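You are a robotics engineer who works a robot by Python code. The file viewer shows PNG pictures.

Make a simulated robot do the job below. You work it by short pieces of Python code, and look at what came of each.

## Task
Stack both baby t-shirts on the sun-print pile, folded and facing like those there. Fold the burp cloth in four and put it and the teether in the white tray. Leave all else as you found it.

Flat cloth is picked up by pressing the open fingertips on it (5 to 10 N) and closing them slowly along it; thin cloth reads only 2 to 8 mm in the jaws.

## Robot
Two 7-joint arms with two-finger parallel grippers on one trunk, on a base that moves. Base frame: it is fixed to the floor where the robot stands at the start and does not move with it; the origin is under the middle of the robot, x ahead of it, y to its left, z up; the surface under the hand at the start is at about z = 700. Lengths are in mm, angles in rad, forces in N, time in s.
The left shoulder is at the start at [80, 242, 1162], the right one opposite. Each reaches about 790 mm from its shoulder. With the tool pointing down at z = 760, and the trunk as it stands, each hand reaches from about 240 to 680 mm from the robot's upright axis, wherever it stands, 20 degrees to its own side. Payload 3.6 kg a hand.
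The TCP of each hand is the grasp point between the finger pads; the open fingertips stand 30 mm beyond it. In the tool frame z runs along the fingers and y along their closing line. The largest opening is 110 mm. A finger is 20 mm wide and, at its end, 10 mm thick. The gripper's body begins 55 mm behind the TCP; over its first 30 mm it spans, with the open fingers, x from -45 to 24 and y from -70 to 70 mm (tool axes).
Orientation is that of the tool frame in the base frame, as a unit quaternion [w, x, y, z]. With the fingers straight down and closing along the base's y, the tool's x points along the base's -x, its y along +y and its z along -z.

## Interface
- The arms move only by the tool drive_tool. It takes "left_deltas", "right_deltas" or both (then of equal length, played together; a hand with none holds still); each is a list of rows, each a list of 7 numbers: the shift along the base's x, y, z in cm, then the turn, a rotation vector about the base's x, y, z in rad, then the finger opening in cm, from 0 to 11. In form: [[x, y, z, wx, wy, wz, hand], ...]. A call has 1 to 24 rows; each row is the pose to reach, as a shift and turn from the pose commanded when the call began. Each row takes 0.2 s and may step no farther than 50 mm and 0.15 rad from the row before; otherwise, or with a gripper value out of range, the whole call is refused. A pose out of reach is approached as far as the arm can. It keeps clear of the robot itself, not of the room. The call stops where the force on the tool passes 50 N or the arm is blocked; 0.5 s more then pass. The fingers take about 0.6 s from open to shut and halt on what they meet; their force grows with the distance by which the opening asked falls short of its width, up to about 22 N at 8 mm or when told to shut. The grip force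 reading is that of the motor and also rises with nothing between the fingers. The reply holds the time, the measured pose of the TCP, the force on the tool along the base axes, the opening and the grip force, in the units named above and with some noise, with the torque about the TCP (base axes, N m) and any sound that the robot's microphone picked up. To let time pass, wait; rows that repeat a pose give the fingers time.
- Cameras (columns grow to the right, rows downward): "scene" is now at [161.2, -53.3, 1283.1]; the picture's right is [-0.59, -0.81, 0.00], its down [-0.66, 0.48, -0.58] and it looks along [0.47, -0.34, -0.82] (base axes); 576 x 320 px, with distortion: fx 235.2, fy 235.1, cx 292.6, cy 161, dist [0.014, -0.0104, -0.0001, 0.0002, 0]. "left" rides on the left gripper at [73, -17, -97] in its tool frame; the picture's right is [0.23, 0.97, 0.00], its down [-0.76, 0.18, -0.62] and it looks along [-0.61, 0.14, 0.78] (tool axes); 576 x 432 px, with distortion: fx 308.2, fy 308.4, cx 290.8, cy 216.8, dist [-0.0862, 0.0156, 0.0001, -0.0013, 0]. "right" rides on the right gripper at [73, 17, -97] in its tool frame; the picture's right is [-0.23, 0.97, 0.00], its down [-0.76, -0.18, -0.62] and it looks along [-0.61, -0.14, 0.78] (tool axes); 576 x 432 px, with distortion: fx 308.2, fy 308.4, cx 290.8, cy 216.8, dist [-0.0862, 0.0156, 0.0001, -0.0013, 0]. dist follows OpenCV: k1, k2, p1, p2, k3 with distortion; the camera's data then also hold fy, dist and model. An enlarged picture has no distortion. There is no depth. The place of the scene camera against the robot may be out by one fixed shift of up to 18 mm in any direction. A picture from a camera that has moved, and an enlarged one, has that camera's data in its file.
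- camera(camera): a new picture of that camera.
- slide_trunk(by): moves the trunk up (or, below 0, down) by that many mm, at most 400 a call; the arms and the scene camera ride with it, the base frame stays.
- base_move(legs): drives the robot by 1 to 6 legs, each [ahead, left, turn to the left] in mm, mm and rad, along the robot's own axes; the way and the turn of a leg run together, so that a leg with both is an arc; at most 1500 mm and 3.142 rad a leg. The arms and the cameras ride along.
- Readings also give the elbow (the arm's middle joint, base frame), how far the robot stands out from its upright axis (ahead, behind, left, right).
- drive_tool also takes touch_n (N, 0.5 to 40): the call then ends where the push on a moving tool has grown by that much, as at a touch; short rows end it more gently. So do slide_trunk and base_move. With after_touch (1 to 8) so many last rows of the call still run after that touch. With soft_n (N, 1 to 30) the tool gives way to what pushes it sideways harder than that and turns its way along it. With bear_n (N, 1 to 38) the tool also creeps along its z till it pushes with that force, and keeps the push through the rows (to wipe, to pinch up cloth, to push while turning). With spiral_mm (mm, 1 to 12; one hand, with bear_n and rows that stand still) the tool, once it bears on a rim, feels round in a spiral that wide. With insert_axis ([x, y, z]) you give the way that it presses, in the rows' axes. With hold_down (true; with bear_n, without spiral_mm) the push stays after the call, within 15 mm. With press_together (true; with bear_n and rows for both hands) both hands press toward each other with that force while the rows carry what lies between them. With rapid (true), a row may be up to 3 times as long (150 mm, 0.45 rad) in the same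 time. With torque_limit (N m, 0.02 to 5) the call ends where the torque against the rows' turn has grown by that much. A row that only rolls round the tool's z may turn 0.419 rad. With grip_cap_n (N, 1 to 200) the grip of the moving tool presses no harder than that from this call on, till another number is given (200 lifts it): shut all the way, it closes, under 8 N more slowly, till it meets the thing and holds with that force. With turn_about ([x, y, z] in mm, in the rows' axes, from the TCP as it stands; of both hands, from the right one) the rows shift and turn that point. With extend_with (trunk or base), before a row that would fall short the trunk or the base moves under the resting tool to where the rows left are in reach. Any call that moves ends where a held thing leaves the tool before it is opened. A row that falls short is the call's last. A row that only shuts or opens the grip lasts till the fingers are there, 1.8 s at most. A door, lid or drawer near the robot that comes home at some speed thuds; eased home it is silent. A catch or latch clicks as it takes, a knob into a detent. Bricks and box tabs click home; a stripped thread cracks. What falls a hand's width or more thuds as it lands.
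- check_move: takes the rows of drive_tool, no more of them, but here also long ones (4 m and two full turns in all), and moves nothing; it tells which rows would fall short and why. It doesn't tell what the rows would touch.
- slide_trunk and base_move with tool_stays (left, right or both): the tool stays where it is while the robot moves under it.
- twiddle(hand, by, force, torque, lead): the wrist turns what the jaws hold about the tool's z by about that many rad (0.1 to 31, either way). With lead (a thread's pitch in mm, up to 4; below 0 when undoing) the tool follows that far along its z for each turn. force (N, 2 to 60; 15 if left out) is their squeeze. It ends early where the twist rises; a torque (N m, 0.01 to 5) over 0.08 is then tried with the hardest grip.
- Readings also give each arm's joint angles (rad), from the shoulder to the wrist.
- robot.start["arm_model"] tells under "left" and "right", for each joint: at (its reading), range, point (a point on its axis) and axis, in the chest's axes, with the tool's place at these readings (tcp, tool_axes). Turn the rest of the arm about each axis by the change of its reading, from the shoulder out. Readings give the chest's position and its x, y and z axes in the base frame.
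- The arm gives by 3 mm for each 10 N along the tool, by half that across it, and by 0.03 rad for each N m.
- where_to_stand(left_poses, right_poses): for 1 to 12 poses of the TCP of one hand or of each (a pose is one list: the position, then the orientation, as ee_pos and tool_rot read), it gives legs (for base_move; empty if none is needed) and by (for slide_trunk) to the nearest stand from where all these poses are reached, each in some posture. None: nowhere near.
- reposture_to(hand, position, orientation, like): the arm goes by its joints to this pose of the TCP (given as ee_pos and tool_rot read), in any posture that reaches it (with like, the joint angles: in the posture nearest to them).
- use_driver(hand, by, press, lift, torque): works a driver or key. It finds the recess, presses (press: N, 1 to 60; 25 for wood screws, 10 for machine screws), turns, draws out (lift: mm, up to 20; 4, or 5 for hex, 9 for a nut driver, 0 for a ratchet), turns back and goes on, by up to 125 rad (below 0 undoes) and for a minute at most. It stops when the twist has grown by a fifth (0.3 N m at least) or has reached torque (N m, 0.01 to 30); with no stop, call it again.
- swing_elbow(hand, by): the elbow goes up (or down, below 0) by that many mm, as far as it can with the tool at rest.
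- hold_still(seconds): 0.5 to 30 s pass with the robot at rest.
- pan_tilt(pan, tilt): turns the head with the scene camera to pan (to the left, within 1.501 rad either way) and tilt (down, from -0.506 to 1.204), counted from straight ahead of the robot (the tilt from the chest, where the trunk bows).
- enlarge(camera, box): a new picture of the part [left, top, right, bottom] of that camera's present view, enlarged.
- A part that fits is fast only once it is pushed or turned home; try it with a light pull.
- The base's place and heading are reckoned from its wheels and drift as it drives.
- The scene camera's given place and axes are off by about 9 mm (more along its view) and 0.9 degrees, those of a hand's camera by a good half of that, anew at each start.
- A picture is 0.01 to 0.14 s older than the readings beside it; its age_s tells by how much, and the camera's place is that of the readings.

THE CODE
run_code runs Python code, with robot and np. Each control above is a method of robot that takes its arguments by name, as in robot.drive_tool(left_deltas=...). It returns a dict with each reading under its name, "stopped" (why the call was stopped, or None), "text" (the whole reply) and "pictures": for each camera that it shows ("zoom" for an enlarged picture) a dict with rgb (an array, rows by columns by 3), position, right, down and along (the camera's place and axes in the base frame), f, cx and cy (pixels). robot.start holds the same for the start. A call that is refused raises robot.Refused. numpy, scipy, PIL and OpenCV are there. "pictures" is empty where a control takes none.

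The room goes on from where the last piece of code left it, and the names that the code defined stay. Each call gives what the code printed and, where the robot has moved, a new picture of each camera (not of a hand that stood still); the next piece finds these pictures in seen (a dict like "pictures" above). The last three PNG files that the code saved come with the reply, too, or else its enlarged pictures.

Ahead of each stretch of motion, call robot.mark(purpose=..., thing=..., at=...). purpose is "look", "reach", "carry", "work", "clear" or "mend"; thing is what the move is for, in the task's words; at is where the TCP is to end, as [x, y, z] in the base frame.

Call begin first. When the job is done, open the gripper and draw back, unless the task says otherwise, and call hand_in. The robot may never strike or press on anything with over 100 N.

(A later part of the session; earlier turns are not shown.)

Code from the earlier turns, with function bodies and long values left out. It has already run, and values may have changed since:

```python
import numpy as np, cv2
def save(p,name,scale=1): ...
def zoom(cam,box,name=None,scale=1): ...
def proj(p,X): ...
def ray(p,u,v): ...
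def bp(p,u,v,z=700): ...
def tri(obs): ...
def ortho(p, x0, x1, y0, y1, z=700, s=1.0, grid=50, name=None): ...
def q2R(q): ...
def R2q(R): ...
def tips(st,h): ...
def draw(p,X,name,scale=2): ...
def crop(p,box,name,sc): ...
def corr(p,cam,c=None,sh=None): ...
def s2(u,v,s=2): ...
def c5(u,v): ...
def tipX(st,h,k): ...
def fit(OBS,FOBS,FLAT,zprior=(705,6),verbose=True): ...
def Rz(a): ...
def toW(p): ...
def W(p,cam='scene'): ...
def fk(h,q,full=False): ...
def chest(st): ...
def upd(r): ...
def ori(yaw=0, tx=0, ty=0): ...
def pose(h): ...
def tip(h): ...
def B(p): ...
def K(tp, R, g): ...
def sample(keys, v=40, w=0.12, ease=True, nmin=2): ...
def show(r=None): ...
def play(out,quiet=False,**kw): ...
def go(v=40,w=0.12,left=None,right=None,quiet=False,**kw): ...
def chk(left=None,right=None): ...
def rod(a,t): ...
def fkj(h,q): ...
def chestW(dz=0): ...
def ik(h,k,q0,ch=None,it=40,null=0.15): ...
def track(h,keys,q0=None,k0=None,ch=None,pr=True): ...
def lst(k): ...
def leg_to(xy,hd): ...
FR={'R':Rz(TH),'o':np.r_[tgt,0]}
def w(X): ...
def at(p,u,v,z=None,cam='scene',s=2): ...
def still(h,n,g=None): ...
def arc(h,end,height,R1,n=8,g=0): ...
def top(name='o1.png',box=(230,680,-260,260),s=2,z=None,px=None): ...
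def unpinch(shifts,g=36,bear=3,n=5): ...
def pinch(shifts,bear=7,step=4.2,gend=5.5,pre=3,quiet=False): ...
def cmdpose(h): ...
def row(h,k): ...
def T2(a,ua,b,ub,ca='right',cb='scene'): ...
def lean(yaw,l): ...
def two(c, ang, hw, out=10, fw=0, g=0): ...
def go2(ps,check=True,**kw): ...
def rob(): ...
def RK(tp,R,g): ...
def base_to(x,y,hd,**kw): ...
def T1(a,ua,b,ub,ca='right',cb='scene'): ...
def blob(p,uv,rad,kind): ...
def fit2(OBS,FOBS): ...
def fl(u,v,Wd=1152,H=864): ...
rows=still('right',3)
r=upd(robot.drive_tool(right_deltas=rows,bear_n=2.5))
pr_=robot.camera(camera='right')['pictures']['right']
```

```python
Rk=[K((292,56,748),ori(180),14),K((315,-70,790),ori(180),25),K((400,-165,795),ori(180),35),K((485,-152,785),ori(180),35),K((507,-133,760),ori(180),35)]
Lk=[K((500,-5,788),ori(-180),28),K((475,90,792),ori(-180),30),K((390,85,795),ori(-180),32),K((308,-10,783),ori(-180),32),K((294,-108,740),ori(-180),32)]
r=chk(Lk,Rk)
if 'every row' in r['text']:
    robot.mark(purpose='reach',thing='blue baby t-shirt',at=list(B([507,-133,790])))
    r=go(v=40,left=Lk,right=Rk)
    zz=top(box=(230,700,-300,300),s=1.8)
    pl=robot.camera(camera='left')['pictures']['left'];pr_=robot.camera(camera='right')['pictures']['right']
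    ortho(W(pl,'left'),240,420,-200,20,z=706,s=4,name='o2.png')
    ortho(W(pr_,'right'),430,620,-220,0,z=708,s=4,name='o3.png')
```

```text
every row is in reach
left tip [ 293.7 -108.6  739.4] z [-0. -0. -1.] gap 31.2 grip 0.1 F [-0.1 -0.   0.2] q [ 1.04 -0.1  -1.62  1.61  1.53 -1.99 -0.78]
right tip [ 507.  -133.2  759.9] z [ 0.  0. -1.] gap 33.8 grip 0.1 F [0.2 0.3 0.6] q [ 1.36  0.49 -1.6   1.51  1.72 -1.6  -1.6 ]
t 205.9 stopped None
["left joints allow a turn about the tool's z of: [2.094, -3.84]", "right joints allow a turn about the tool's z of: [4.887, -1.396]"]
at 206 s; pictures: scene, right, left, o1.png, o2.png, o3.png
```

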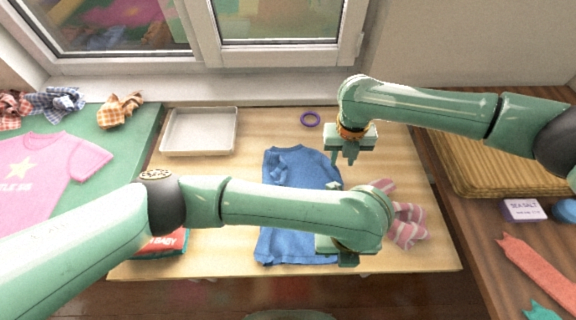

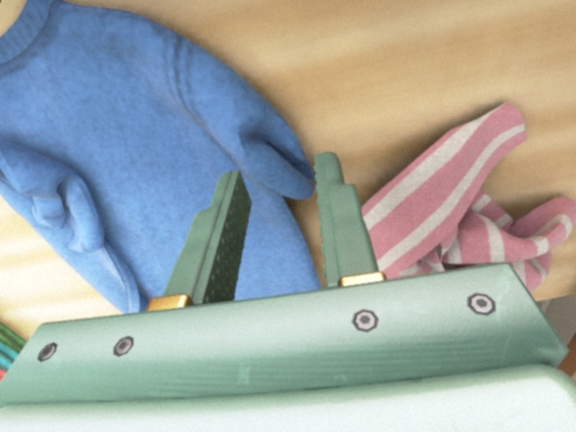

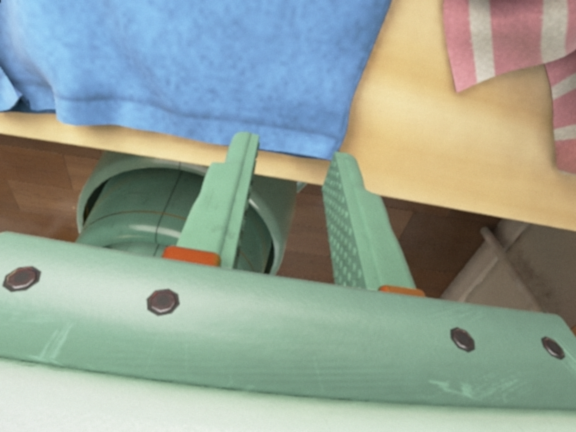

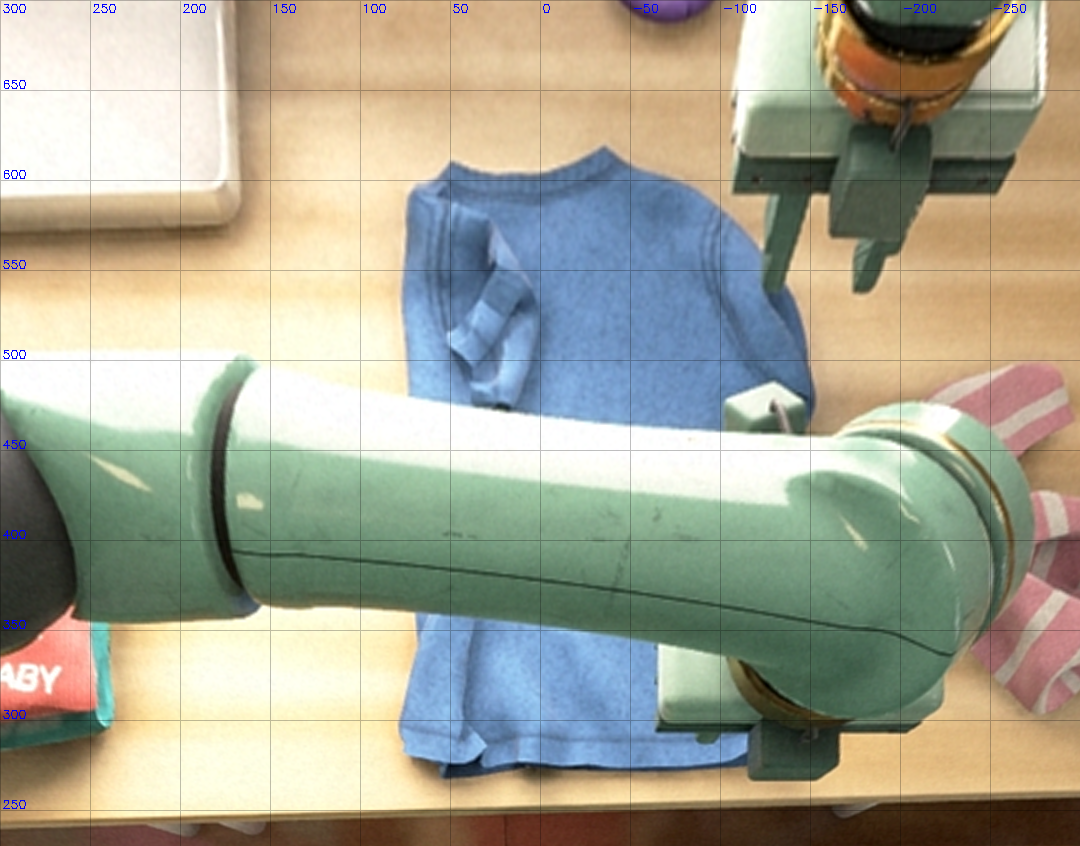

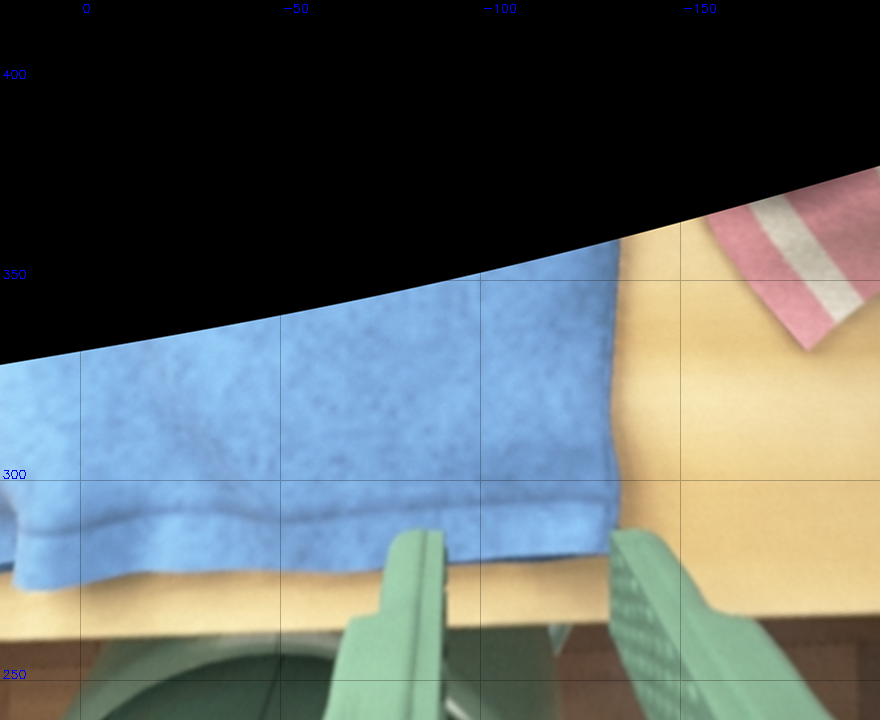

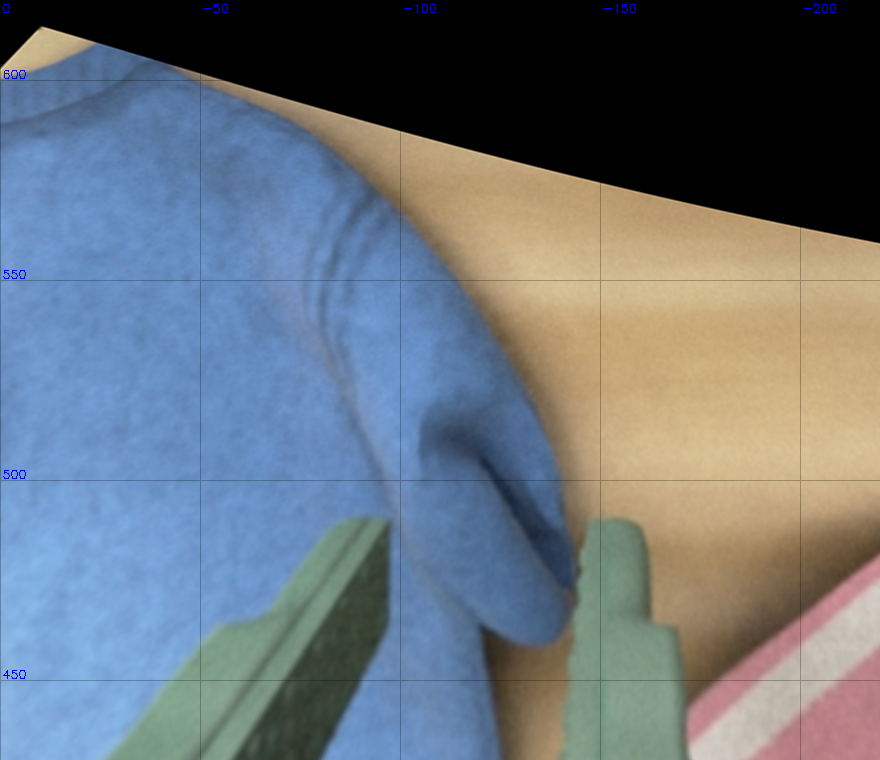

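```python
robot.mark(purpose='reach',thing='blue baby t-shirt',at=list(B([514,-127,742])))
r=go(v=22,right=[K((512,-129,735),ori(180),35),K((514,-127,712),ori(180),35)],left=[K((297,-114,723),ori(-180),32),K((298,-115,708),ori(-180),32)])
robot.mark(purpose='work',thing='blue baby t-shirt',at=list(B([514,-112,735])))
r=pinch({'left':[0,1,0],'right':[0,1,0]},step=3.6,pre=3)
a=zoom('right',[170,30,400,260],'r.png',1);b=zoom('left',[180,20,420,260],'l.png',1)
```

```text
left tip [ 298.3 -114.4  708.1] z [ 0.  0. -1.] gap 31.2 grip 0.0 F [-0.2 -0.2  0.4] q [ 0.98 -0.12 -1.63  1.5   1.43 -1.9  -0.88]
right tip [ 514.  -127.2  712.3] z [-0. -0. -1.] gap 33.8 grip 0.0 F [0.1 0.4 0.4] q [ 1.27  0.41 -1.6   1.34  1.63 -1.52 -1.7 ]
t 207.1 stopped None
["left joints allow a turn about the tool's z of: [2.094, -4.014]", "right joints allow a turn about the tool's z of: [4.712, -1.222]"]
left tip [ 297.3 -102.2  702.4] z [ 0. -0. -1.] gap 3.2 grip 22.2 F [ 0.2 -2.2  8.3] q [ 0.98 -0.08 -1.64  1.54  1.41 -1.88 -0.89]
right tip [ 514.2 -111.9  703.6] z [ 0.   -0.01 -1.  ] gap 3.4 grip 21.5 F [ 0.1 -2.   6.9] q [ 1.26  0.36 -1.6   1.29  1.61 -1.51 -1.7 ]
t 210.2 stopped None
["left joints allow a turn about the tool's z of: [2.094, -4.014]", "right joints allow a turn about the tool's z of: [4.712, -1.222]"]
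at 210 s; pictures: scene, right, left, r.png, l.png
```

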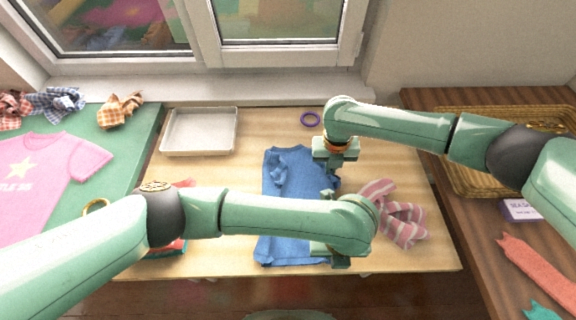

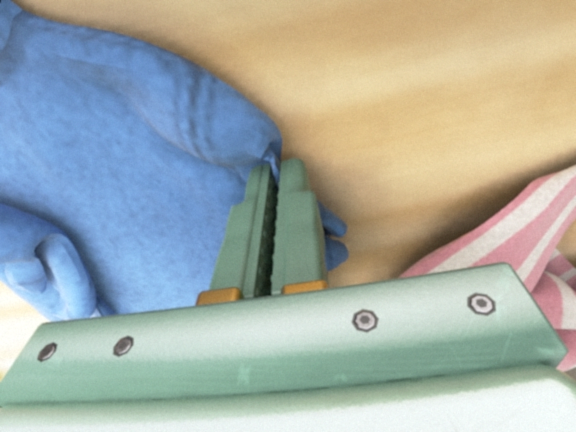

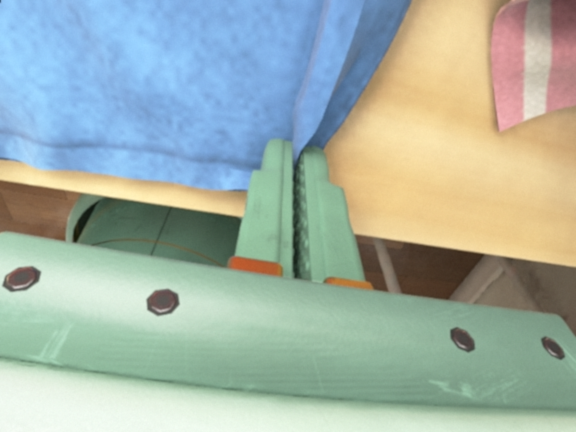

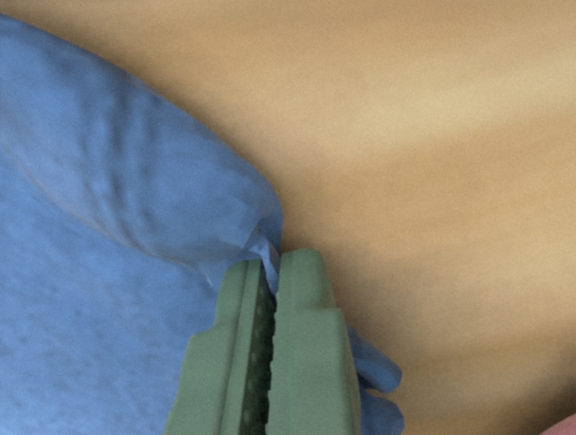

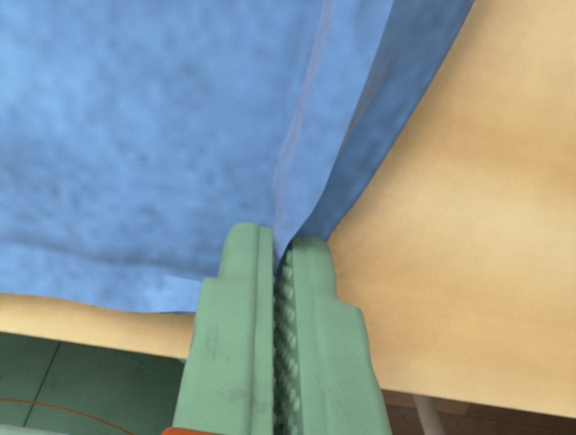

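```python
Rk=arc('right',(514,-35,727),27,ori(180,-25,-6));Lk=arc('left',(297,-56,721),17,ori(-180,-41,0))
r=chk(Lk,Rk)
if 'every row' in r['text']:
    robot.mark(purpose='work',thing='blue baby t-shirt',at=list(B([512,-22,754])))
    r=go(v=22,left=Lk,right=Rk)
    zz=top(box=(230,700,-300,300),s=1.8)
```

```text
every row is in reach
left tip [297.9 -55.  720.1] z [-0.   -0.66 -0.75] gap 2.8 grip 21.9 F [-0.2  0.2  0.3] q [ 0.74  0.52 -1.45  1.96  1.03 -0.95 -1.54]
right tip [513.8 -34.8 727.1] z [ 0.1  -0.42 -0.9 ] gap 3.4 grip 21.5 F [-0.3  0.2  0.8] q [ 1.33 -0.13 -1.79  0.93  1.67 -1.9  -1.33]
t 212.4 stopped None
["left joints allow a turn about the tool's z of: [3.316, -5.061]", "right joints allow a turn about the tool's z of: [4.363, -1.571]"]
at 212 s; pictures: scene, right, left, o1.png
```

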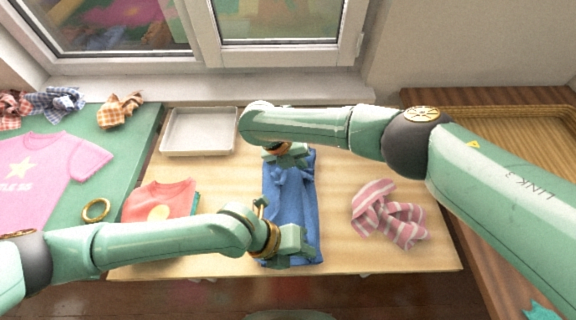

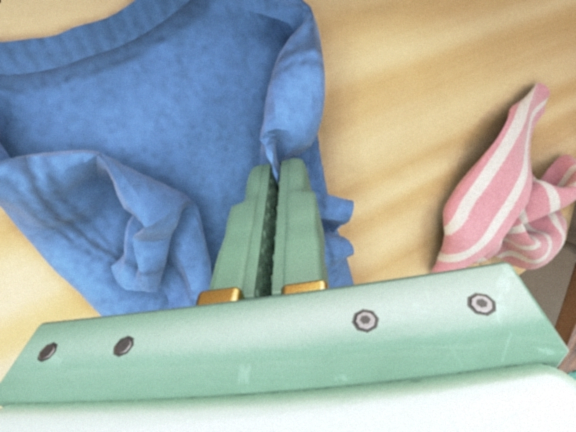

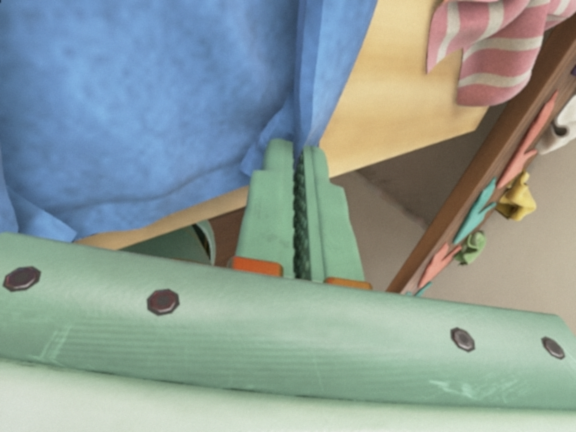

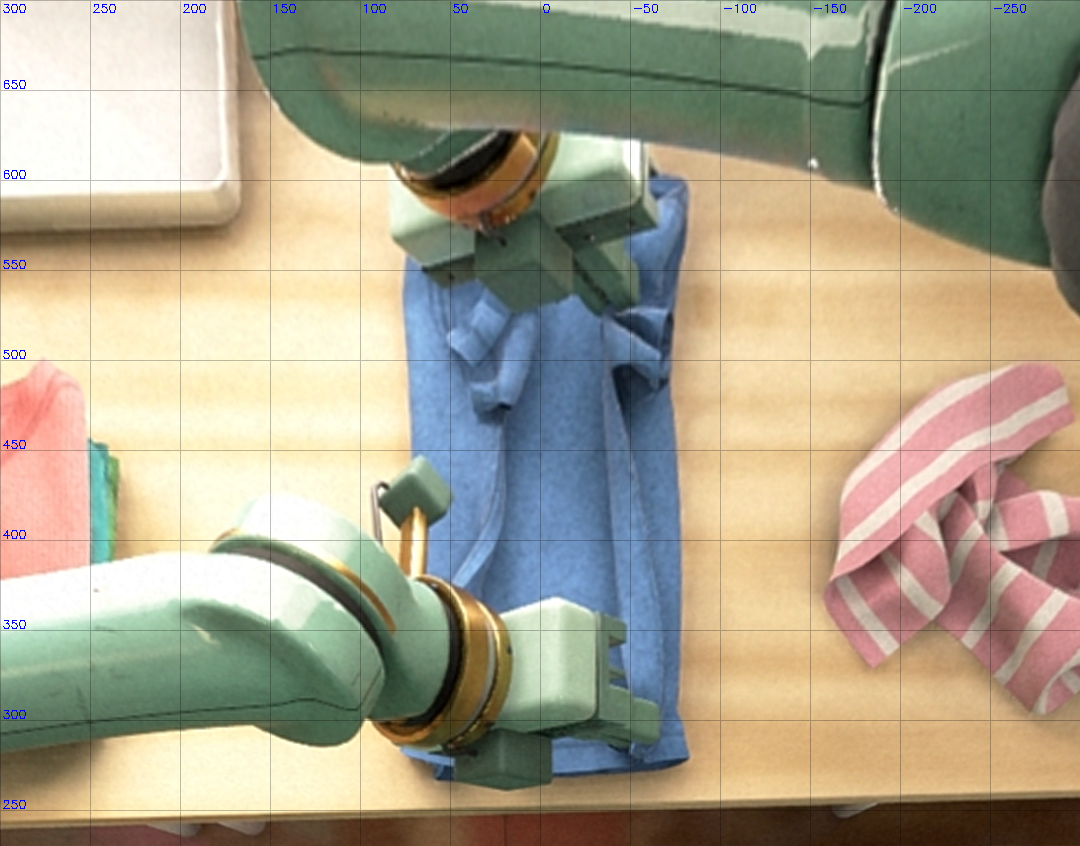

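```python
Rk=[K((514,-28,727),ori(180,-25,-6),22),K((514,-10,726),ori(180,-18,-5),22),K((514,4,732),ori(180,-10,-3),22),K((495,-25,785),ori(170,0,0),28),K((420,-120,800),ori(130,5,0),35)]
Lk=[K((297,-49,724),ori(-180,-39,0),22),K((297,-33,722),ori(-180,-28,0),22),K((297,-15,722),ori(-180,-15,0),22),K((297,20,775),ori(-165,-10,0),28),K((302,70,790),ori(-125,-10,0),35)]
r=chk(Lk,Rk)
if 'every row' in r['text']:
    robot.mark(purpose='clear',thing='blue baby t-shirt',at=list(B([420,-120,830])))
    r=go(v=28,w=0.135,left=Lk,right=Rk)
    zz=top(box=(230,700,-300,300),s=1.8)
```

```text
every row is in reach
left tip [302.2  69.8 790.7] z [-0.01 -0.17 -0.99] gap 34.8 grip 0.0 F [-0.1 -0.   0.1] q [ 1.03  0.61 -1.46  2.28  1.52 -1.85 -0.  ]
right tip [ 420.2 -119.9  799.4] z [-0.    0.09 -1.  ] gap 33.4 grip 0.1 F [0.2 0.2 0.4] q [ 1.42  0.65 -1.66  1.95  1.71 -1.58 -0.47]
t 215.5 stopped None
["left joints allow a turn about the tool's z of: [2.967, -2.967]", "right joints allow a turn about the tool's z of: [3.491, -2.443]"]
at 216 s; pictures: scene, right, left, o1.png
```

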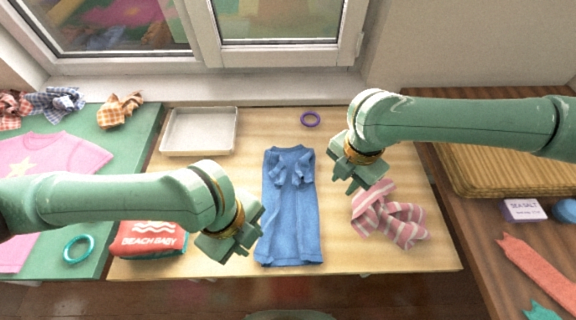

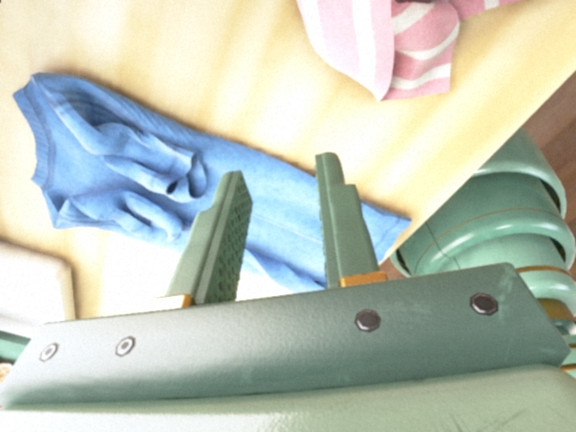

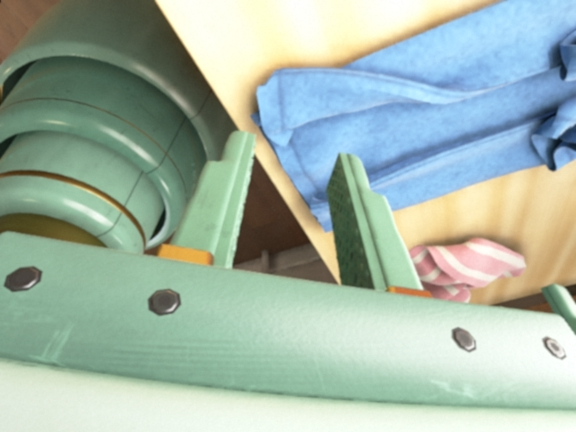

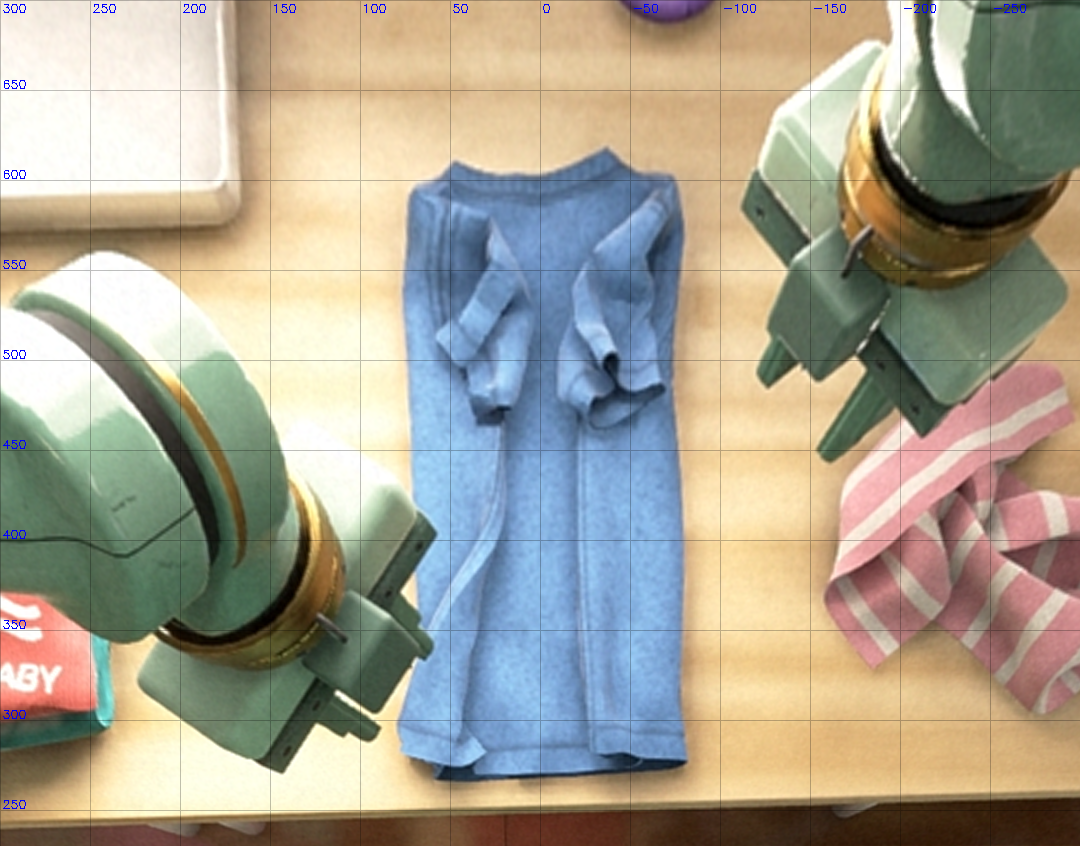

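```python
b=zoom('scene',[240,215,340,275],'s.png',2)
a=zoom('left',[230,40,450,205],'l.png',2)
zz=top(box=(240,420,-110,110),s=4.5,z=708)
```

```text
at 216 s; pictures: s.png, l.png, o1.png
```

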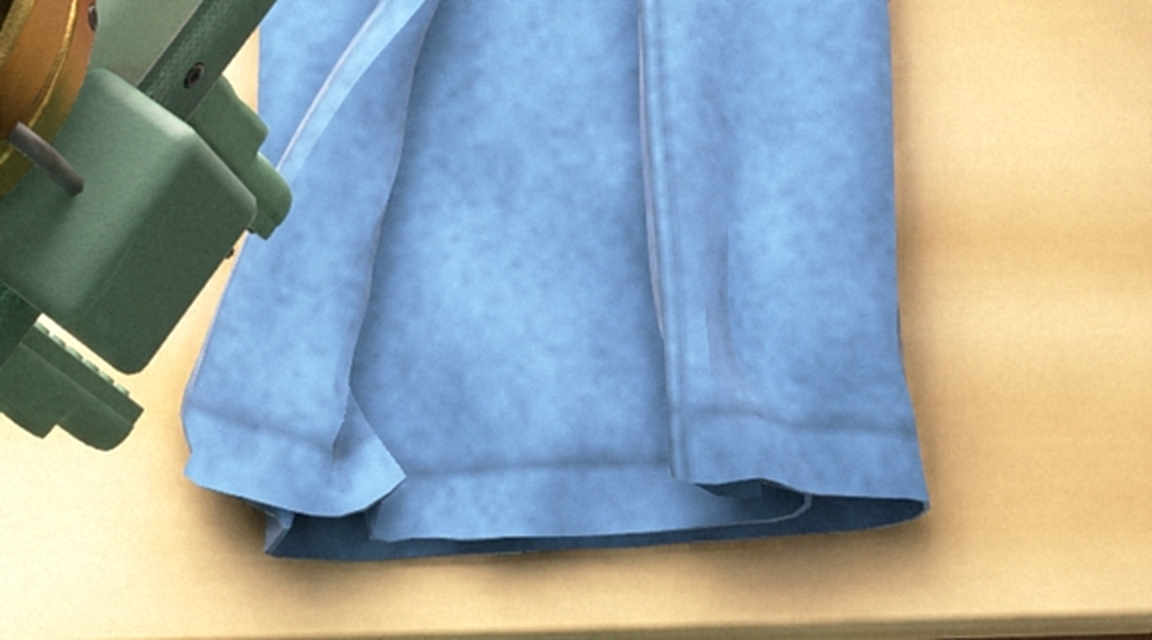

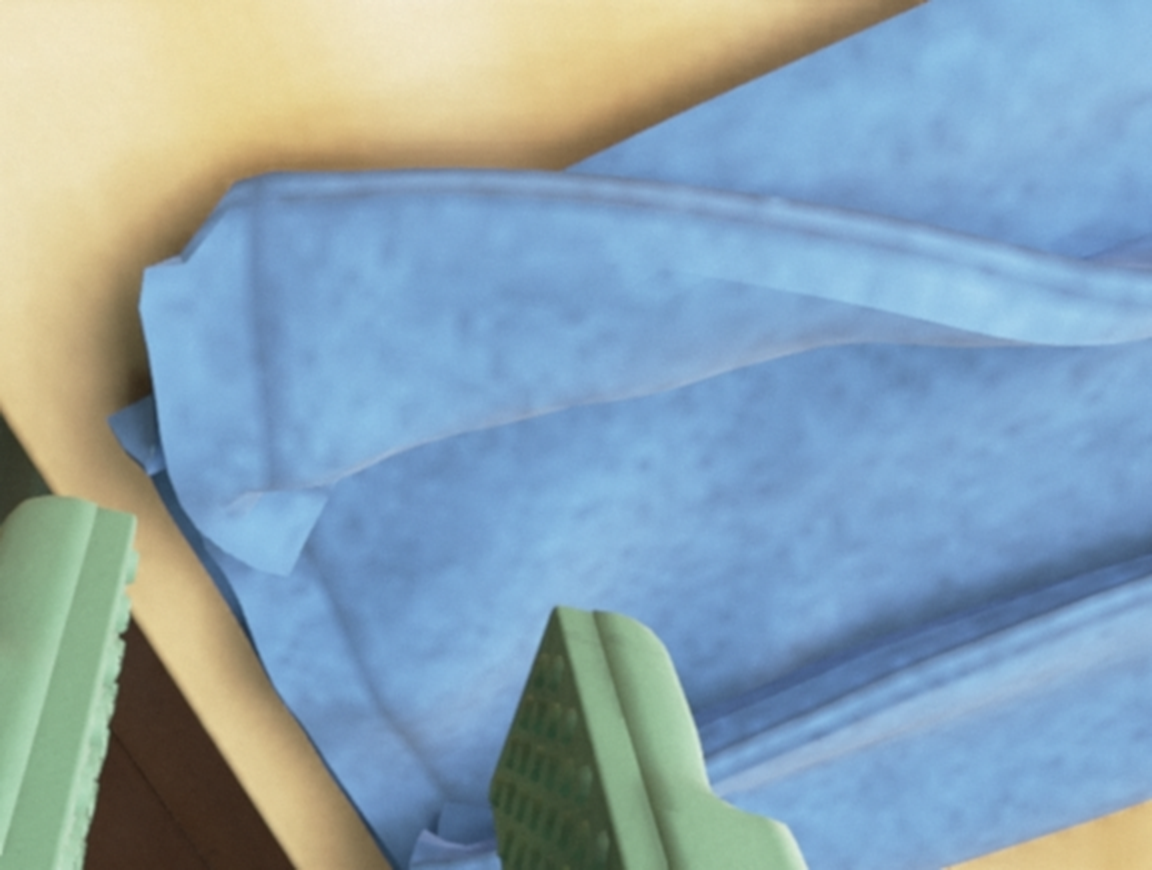

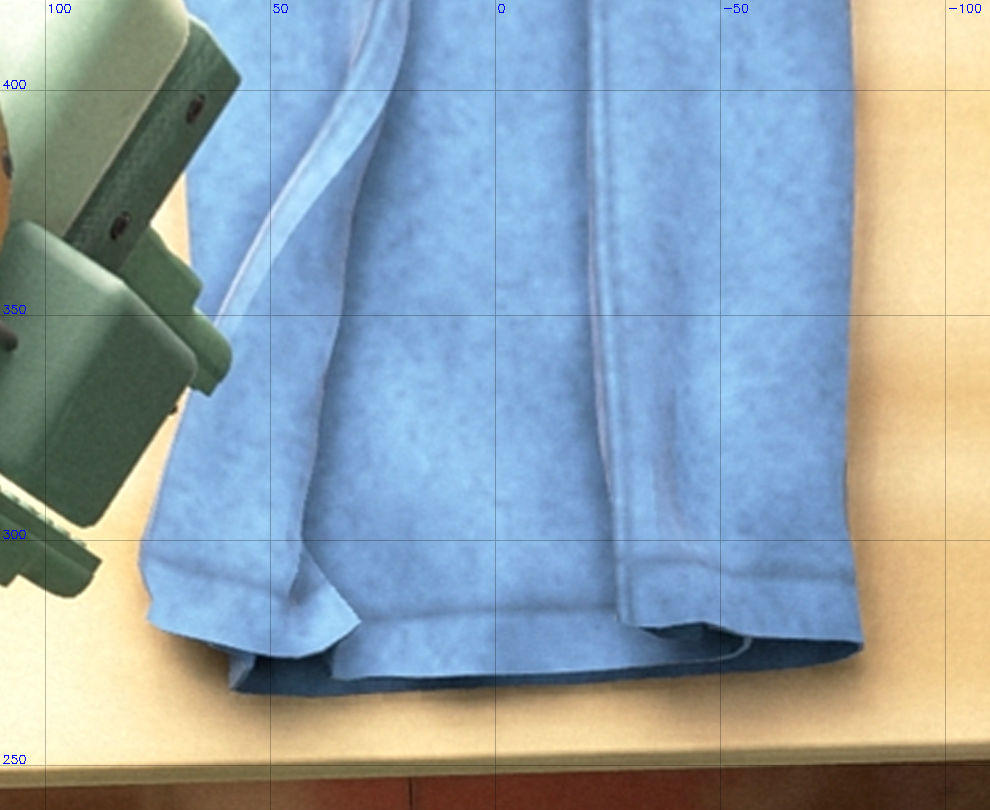

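```python
Rk=[K((335,-85,775),ori(100,10,0),35),K((296,-61,735),ori(90,10,0),35)]
Lk=[K((296,58,765),ori(-100,-10,0),35),K((292,51,735),ori(-90,-10,0),35)]
r=chk(Lk,Rk)
if 'every row' in r['text']:
    robot.mark(purpose='reach',thing='blue baby t-shirt',at=list(B([292,53,741])))
    r=go(v=35,w=0.135,left=Lk,right=Rk)
    pl=robot.camera(camera='left')['pictures']['left'];pr_=robot.camera(camera='right')['pictures']['right']
    ortho(W(pl,'left'),235,375,-20,130,z=706,s=4.5,name='o2.png')
    ortho(W(pr_,'right'),235,375,-130,20,z=706,s=4.5,name='o3.png')
```

```text
every row is in reach
left tip [291.5  51.7 734.8] z [ 0.   -0.17 -0.99] gap 34.8 grip 0.1 F [-0.2  0.3 -0.1] q [ 0.88  0.55 -1.49  2.16  1.31 -1.78  0.52]
right tip [295.5 -61.1 734.5] z [-0.    0.17 -0.99] gap 33.4 grip 0.0 F [-0.1 -0.   0.4] q [ 1.17  0.55 -1.78  2.16  1.3  -1.52  0.58]
t 217.4 stopped None
["left joints allow a turn about the tool's z of: [3.665, -2.967]", "right joints allow a turn about the tool's z of: [2.443, -4.014]"]
at 217 s; pictures: scene, right, left, o2.png, o3.png
```

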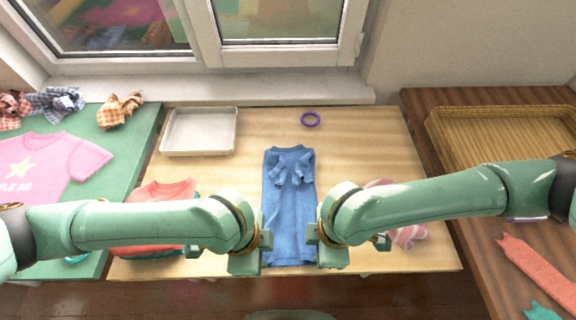

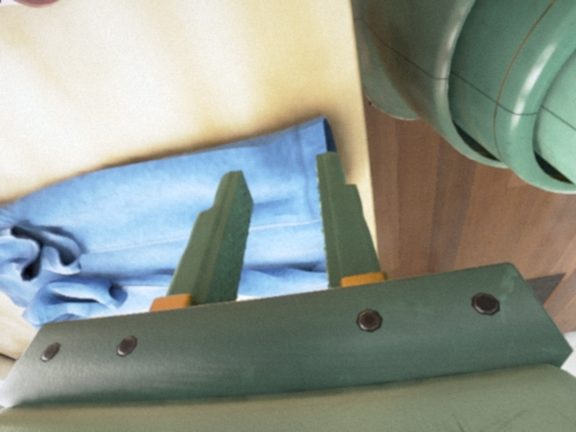

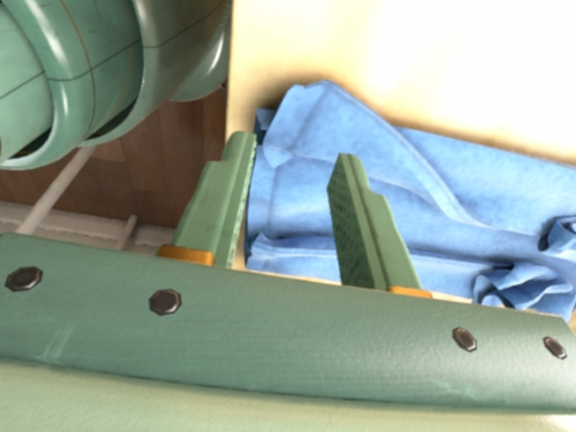

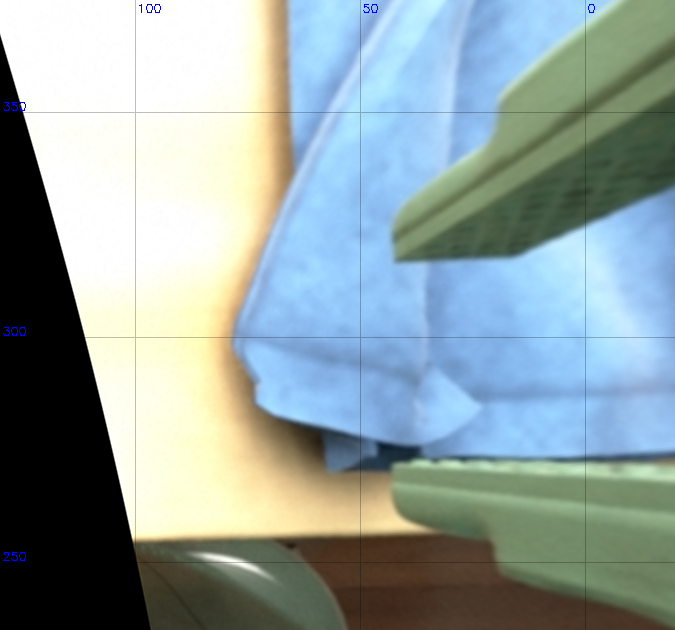

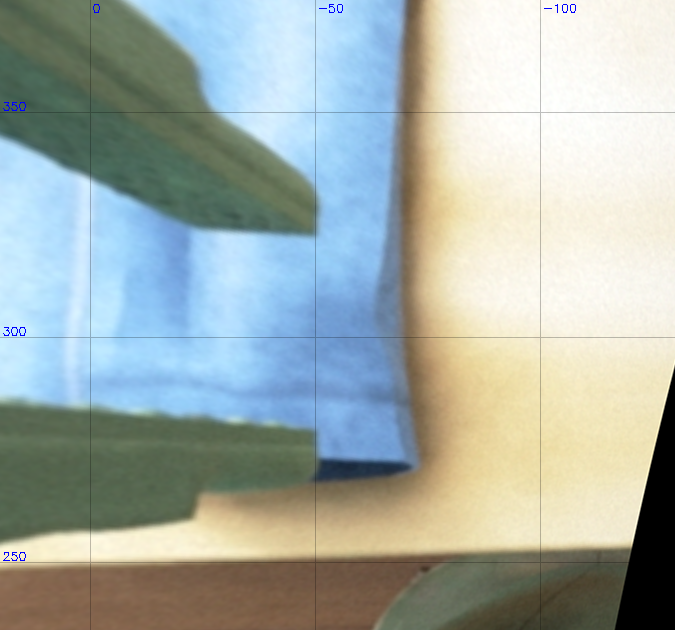

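```python
r=go(v=22,left=[K((293,48,712),ori(-90,-10,0),35)],right=[K((292,-53,712),ori(90,10,0),35)],quiet=True)
robot.mark(purpose='work',thing='blue baby t-shirt',at=list(B([306,52,735])))
r=pinch({'left':[1,0,0],'right':[1,0,0]},step=3.8,gend=7)
a=zoom('right',[170,30,400,260],'r.png',1);b=zoom('left',[180,20,420,260],'l.png',1)
```

```text
left tip [307.7  46.2 706.8] z [ 0.   -0.17 -0.99] gap 4.0 grip 8.1 F [-2.1  0.   6.7] q [ 0.86  0.52 -1.48  2.03  1.25 -1.68  0.41]
right tip [306.1 -51.3 707.4] z [ 0.    0.18 -0.98] gap 4.8 grip 6.9 F [-2.  -0.5  6.4] q [ 1.12  0.52 -1.78  2.05  1.24 -1.44  0.51]
t 221.1 stopped None
["left joints allow a turn about the tool's z of: [3.84, -3.142]", "right joints allow a turn about the tool's z of: [2.618, -4.014]"]
at 221 s; pictures: scene, right, left, r.png, l.png
```

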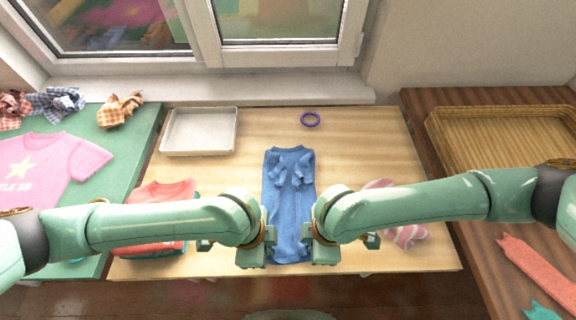

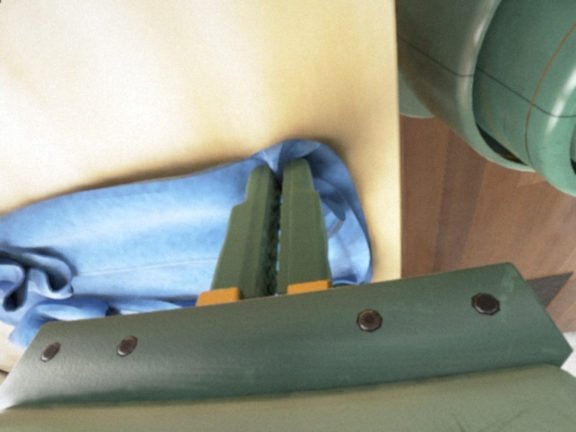

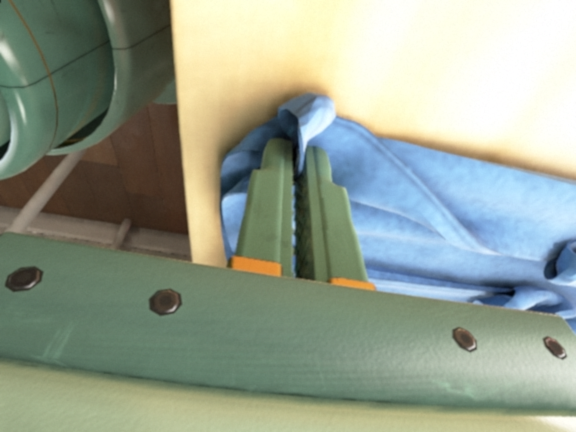

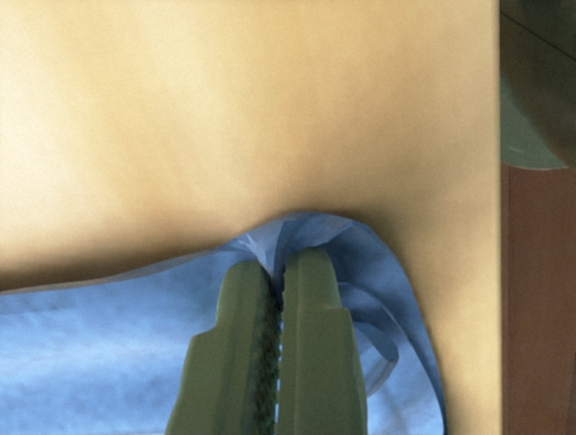

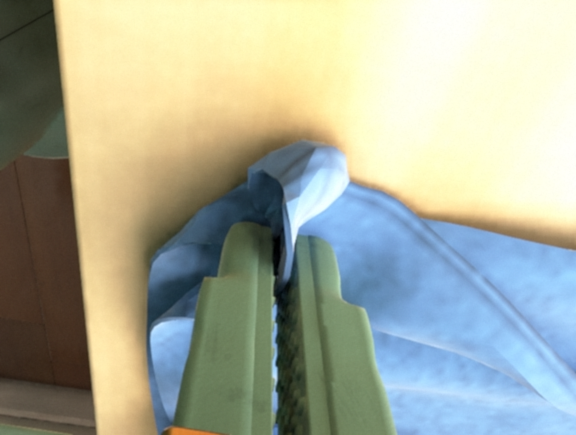

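```python
Lk=arc('left',(552,49,742),98,ori(-90,-10,14),n=10);Rk=arc('right',(554,-50,742),98,ori(90,10,14),n=10)
r=chk(Lk,Rk)
if 'every row' in r['text']:
    robot.mark(purpose='work',thing='blue baby t-shirt',at=list(B([560,54,771])))
    r=go(v=32,left=Lk,right=Rk)
    zz=top(box=(330,700,-200,200),s=2.4,z=715)
```

```text
every row is in reach
left tip [552.4  49.4 741.9] z [-0.24 -0.18 -0.95] gap 3.8 grip 8.0 F [-0.2 -0.2  0. ] q [ 1.24  0.02 -1.19  0.64  1.84 -1.8  -0.47]
right tip [555.2 -50.9 741.6] z [-0.24  0.17 -0.96] gap 4.0 grip 5.3 F [ 0.  -0.1  0.1] q [ 1.33  0.02 -1.46  0.6   2.05 -1.68 -0.52]
t 224.2 stopped None
["left joints allow a turn about the tool's z of: [2.443, -3.491]", "right joints allow a turn about the tool's z of: [3.665, -2.443]"]
at 224 s; pictures: scene, right, left, o1.png
```

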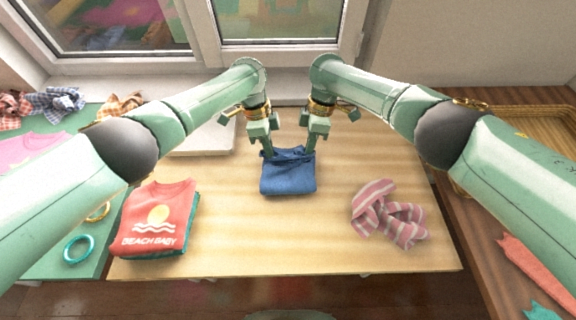

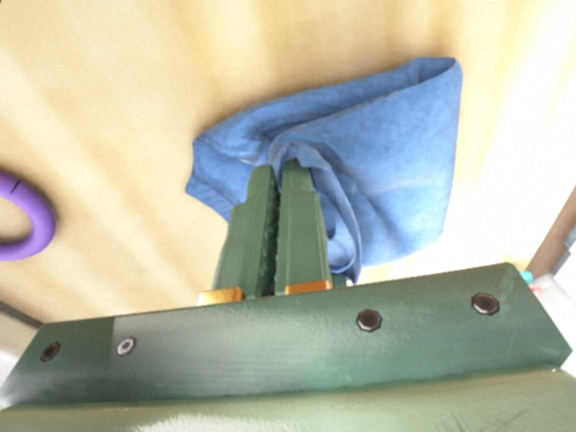

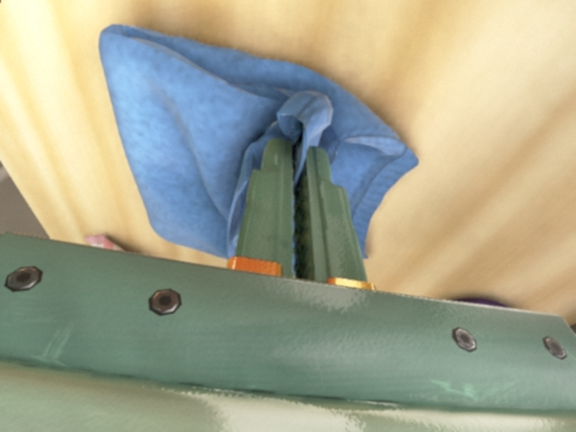

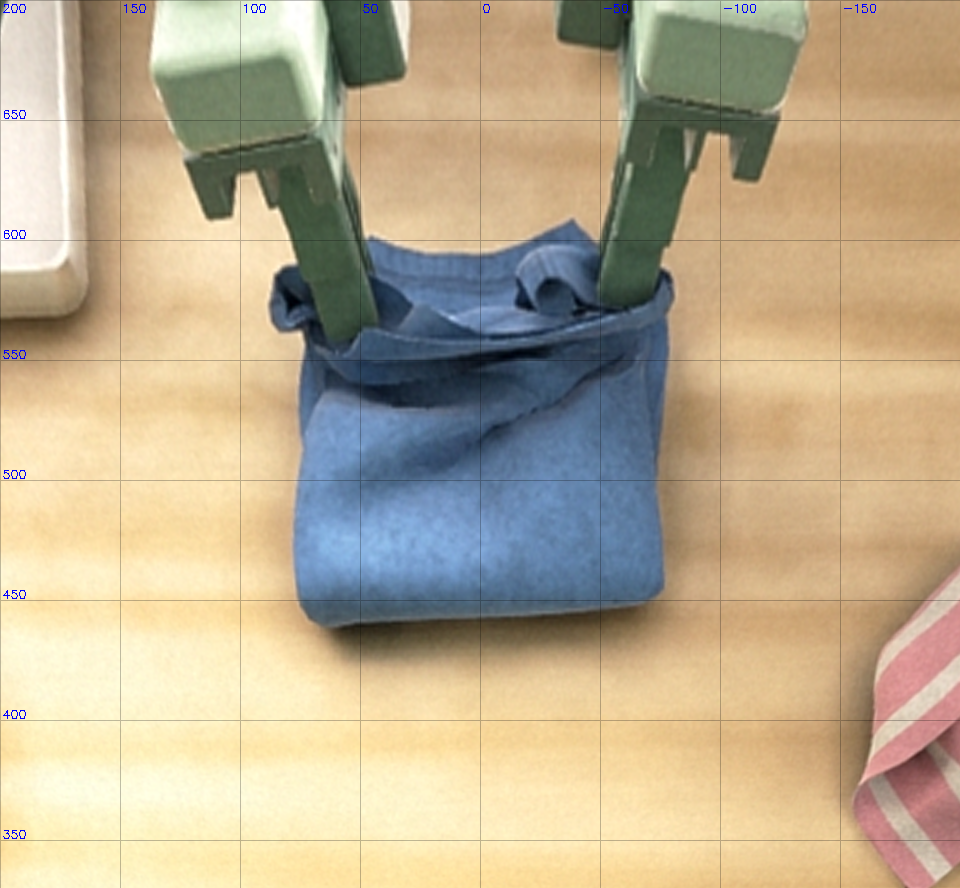

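```python
Lk=[K((566,49,739),ori(-90,-10,8),24),K((590,49,733),ori(-90,-10,-5),24),K((616,50,731),ori(-90,-10,-15),24),K((606,70,785),ori(-100,-10,-15),40)]
Rk=[K((568,-50,739),ori(90,10,8),24),K((592,-50,733),ori(90,10,-5),24),K((618,-51,731),ori(90,10,-15),24),K((606,-85,785),ori(90,10,-15),30)]
r=chk(Lk,Rk)
if 'every row' in r['text']:
    robot.mark(purpose='clear',thing='blue baby t-shirt',at=list(B([598,75,814])))
    r=go(v=25,left=Lk,right=Rk)
    zz=top(box=(330,700,-200,200),s=2.4,z=715)
```

```text
every row is in reach
left tip [606.7  69.9 784.3] z [ 0.26 -0.16 -0.95] gap 40.0 grip 0.0 F [-0.1 -0.1 -0.1] q [ 1.22  0.32 -1.27  1.27  1.39 -1.46 -0.42]
right tip [605.5 -85.8 784.4] z [ 0.26  0.17 -0.95] gap 30.0 grip 0.3 F [0.  0.  0.4] q [ 1.41  0.39 -1.59  1.3   1.52 -1.24 -0.23]
t 226.5 stopped None
["left joints allow a turn about the tool's z of: [2.618, -3.491]", "right joints allow a turn about the tool's z of: [3.142, -2.793]"]
at 226 s; pictures: scene, right, left, o1.png
```

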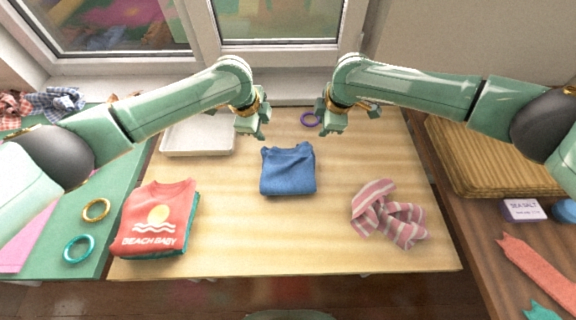

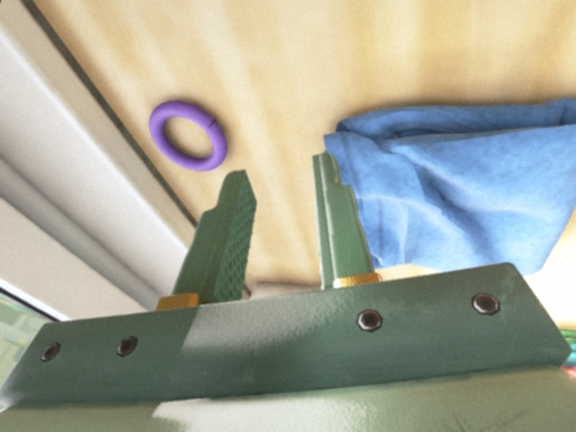

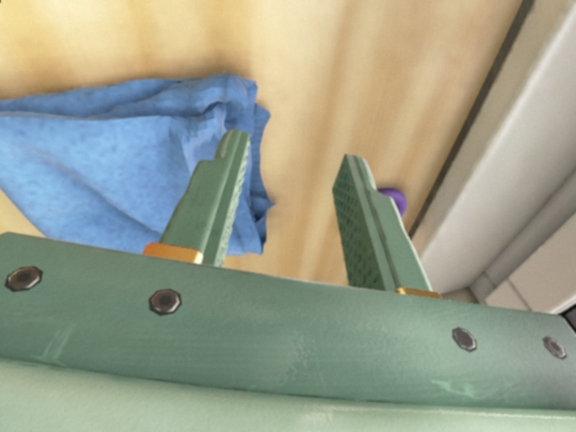

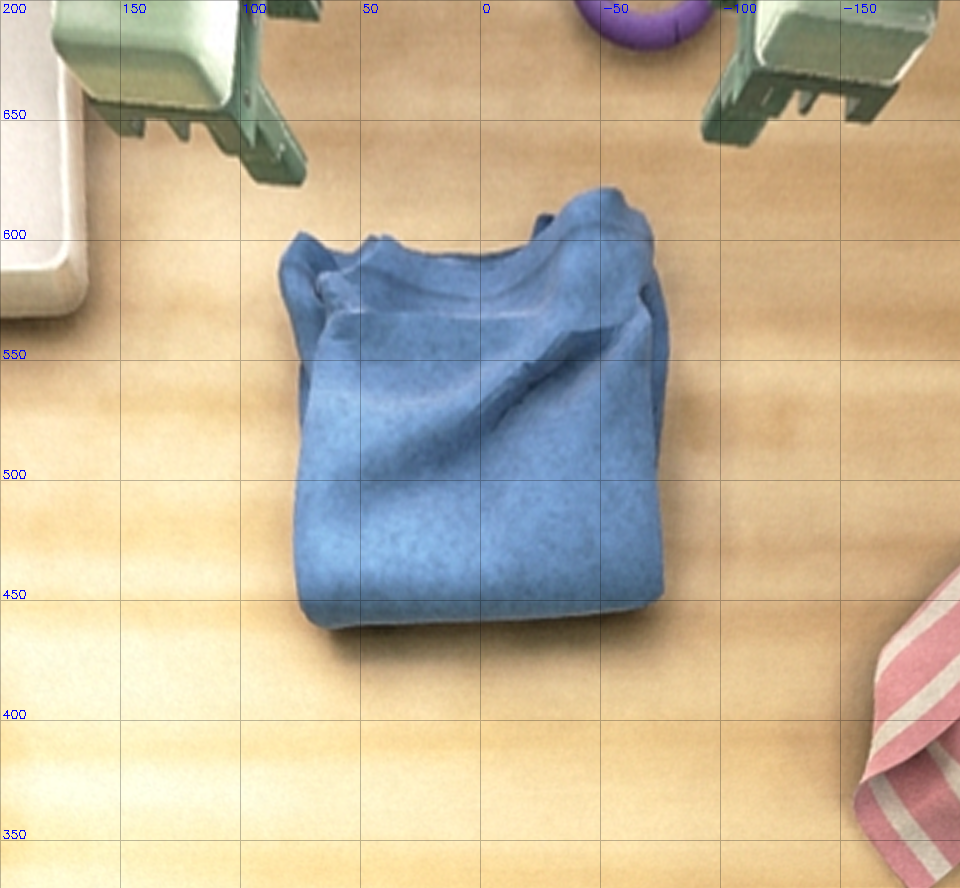

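```python
Lk=[K((560,35,785),ori(-145,-5,-7),70),K((524,1,745),ori(-180),88)]
Rk=[K((555,-165,798),ori(80,10,-7),34),K((490,-205,800),ori(65,10,0),38)]
r=chk(Lk,Rk)
if 'every row' in r['text']:
    robot.mark(purpose='reach',thing='blue baby t-shirt',at=list(B([524,1,748])))
    r=go(v=40,w=0.135,left=Lk,right=Rk,quiet=True)
    r=go(v=12,left=[K((524,1,706),ori(-180),88)],touch_n=2.5)
```

```text
every row is in reach
left tip [524.2   0.4 714.6] z [-0.  0. -1.] gap 86.2 grip 0.6 F [-0.3  0.2  2.4] q [ 1.2   0.02 -1.43  1.    1.54 -1.65 -1.66]
right tip [ 490.  -204.2  800.1] z [-0.01  0.17 -0.99] gap 36.0 grip 0.1 F [-0.   0.1  0.1] q [ 1.46  0.81 -1.66  1.71  1.85 -1.4   0.17]
t 231.7 stopped stopped in row 5 (left hand): the force on the tool changed by as much as was asked; the commanded pose now lies on the row's line, as far along as the tool got
["left joints allow a turn about the tool's z of: [1.222, -4.712]", "stopped in row 5 (left hand): the force on the tool changed by as much as was asked; the commanded pose now lies on the row's line, as far along as the tool got"]
at 232 s; pictures: scene, right, left
```

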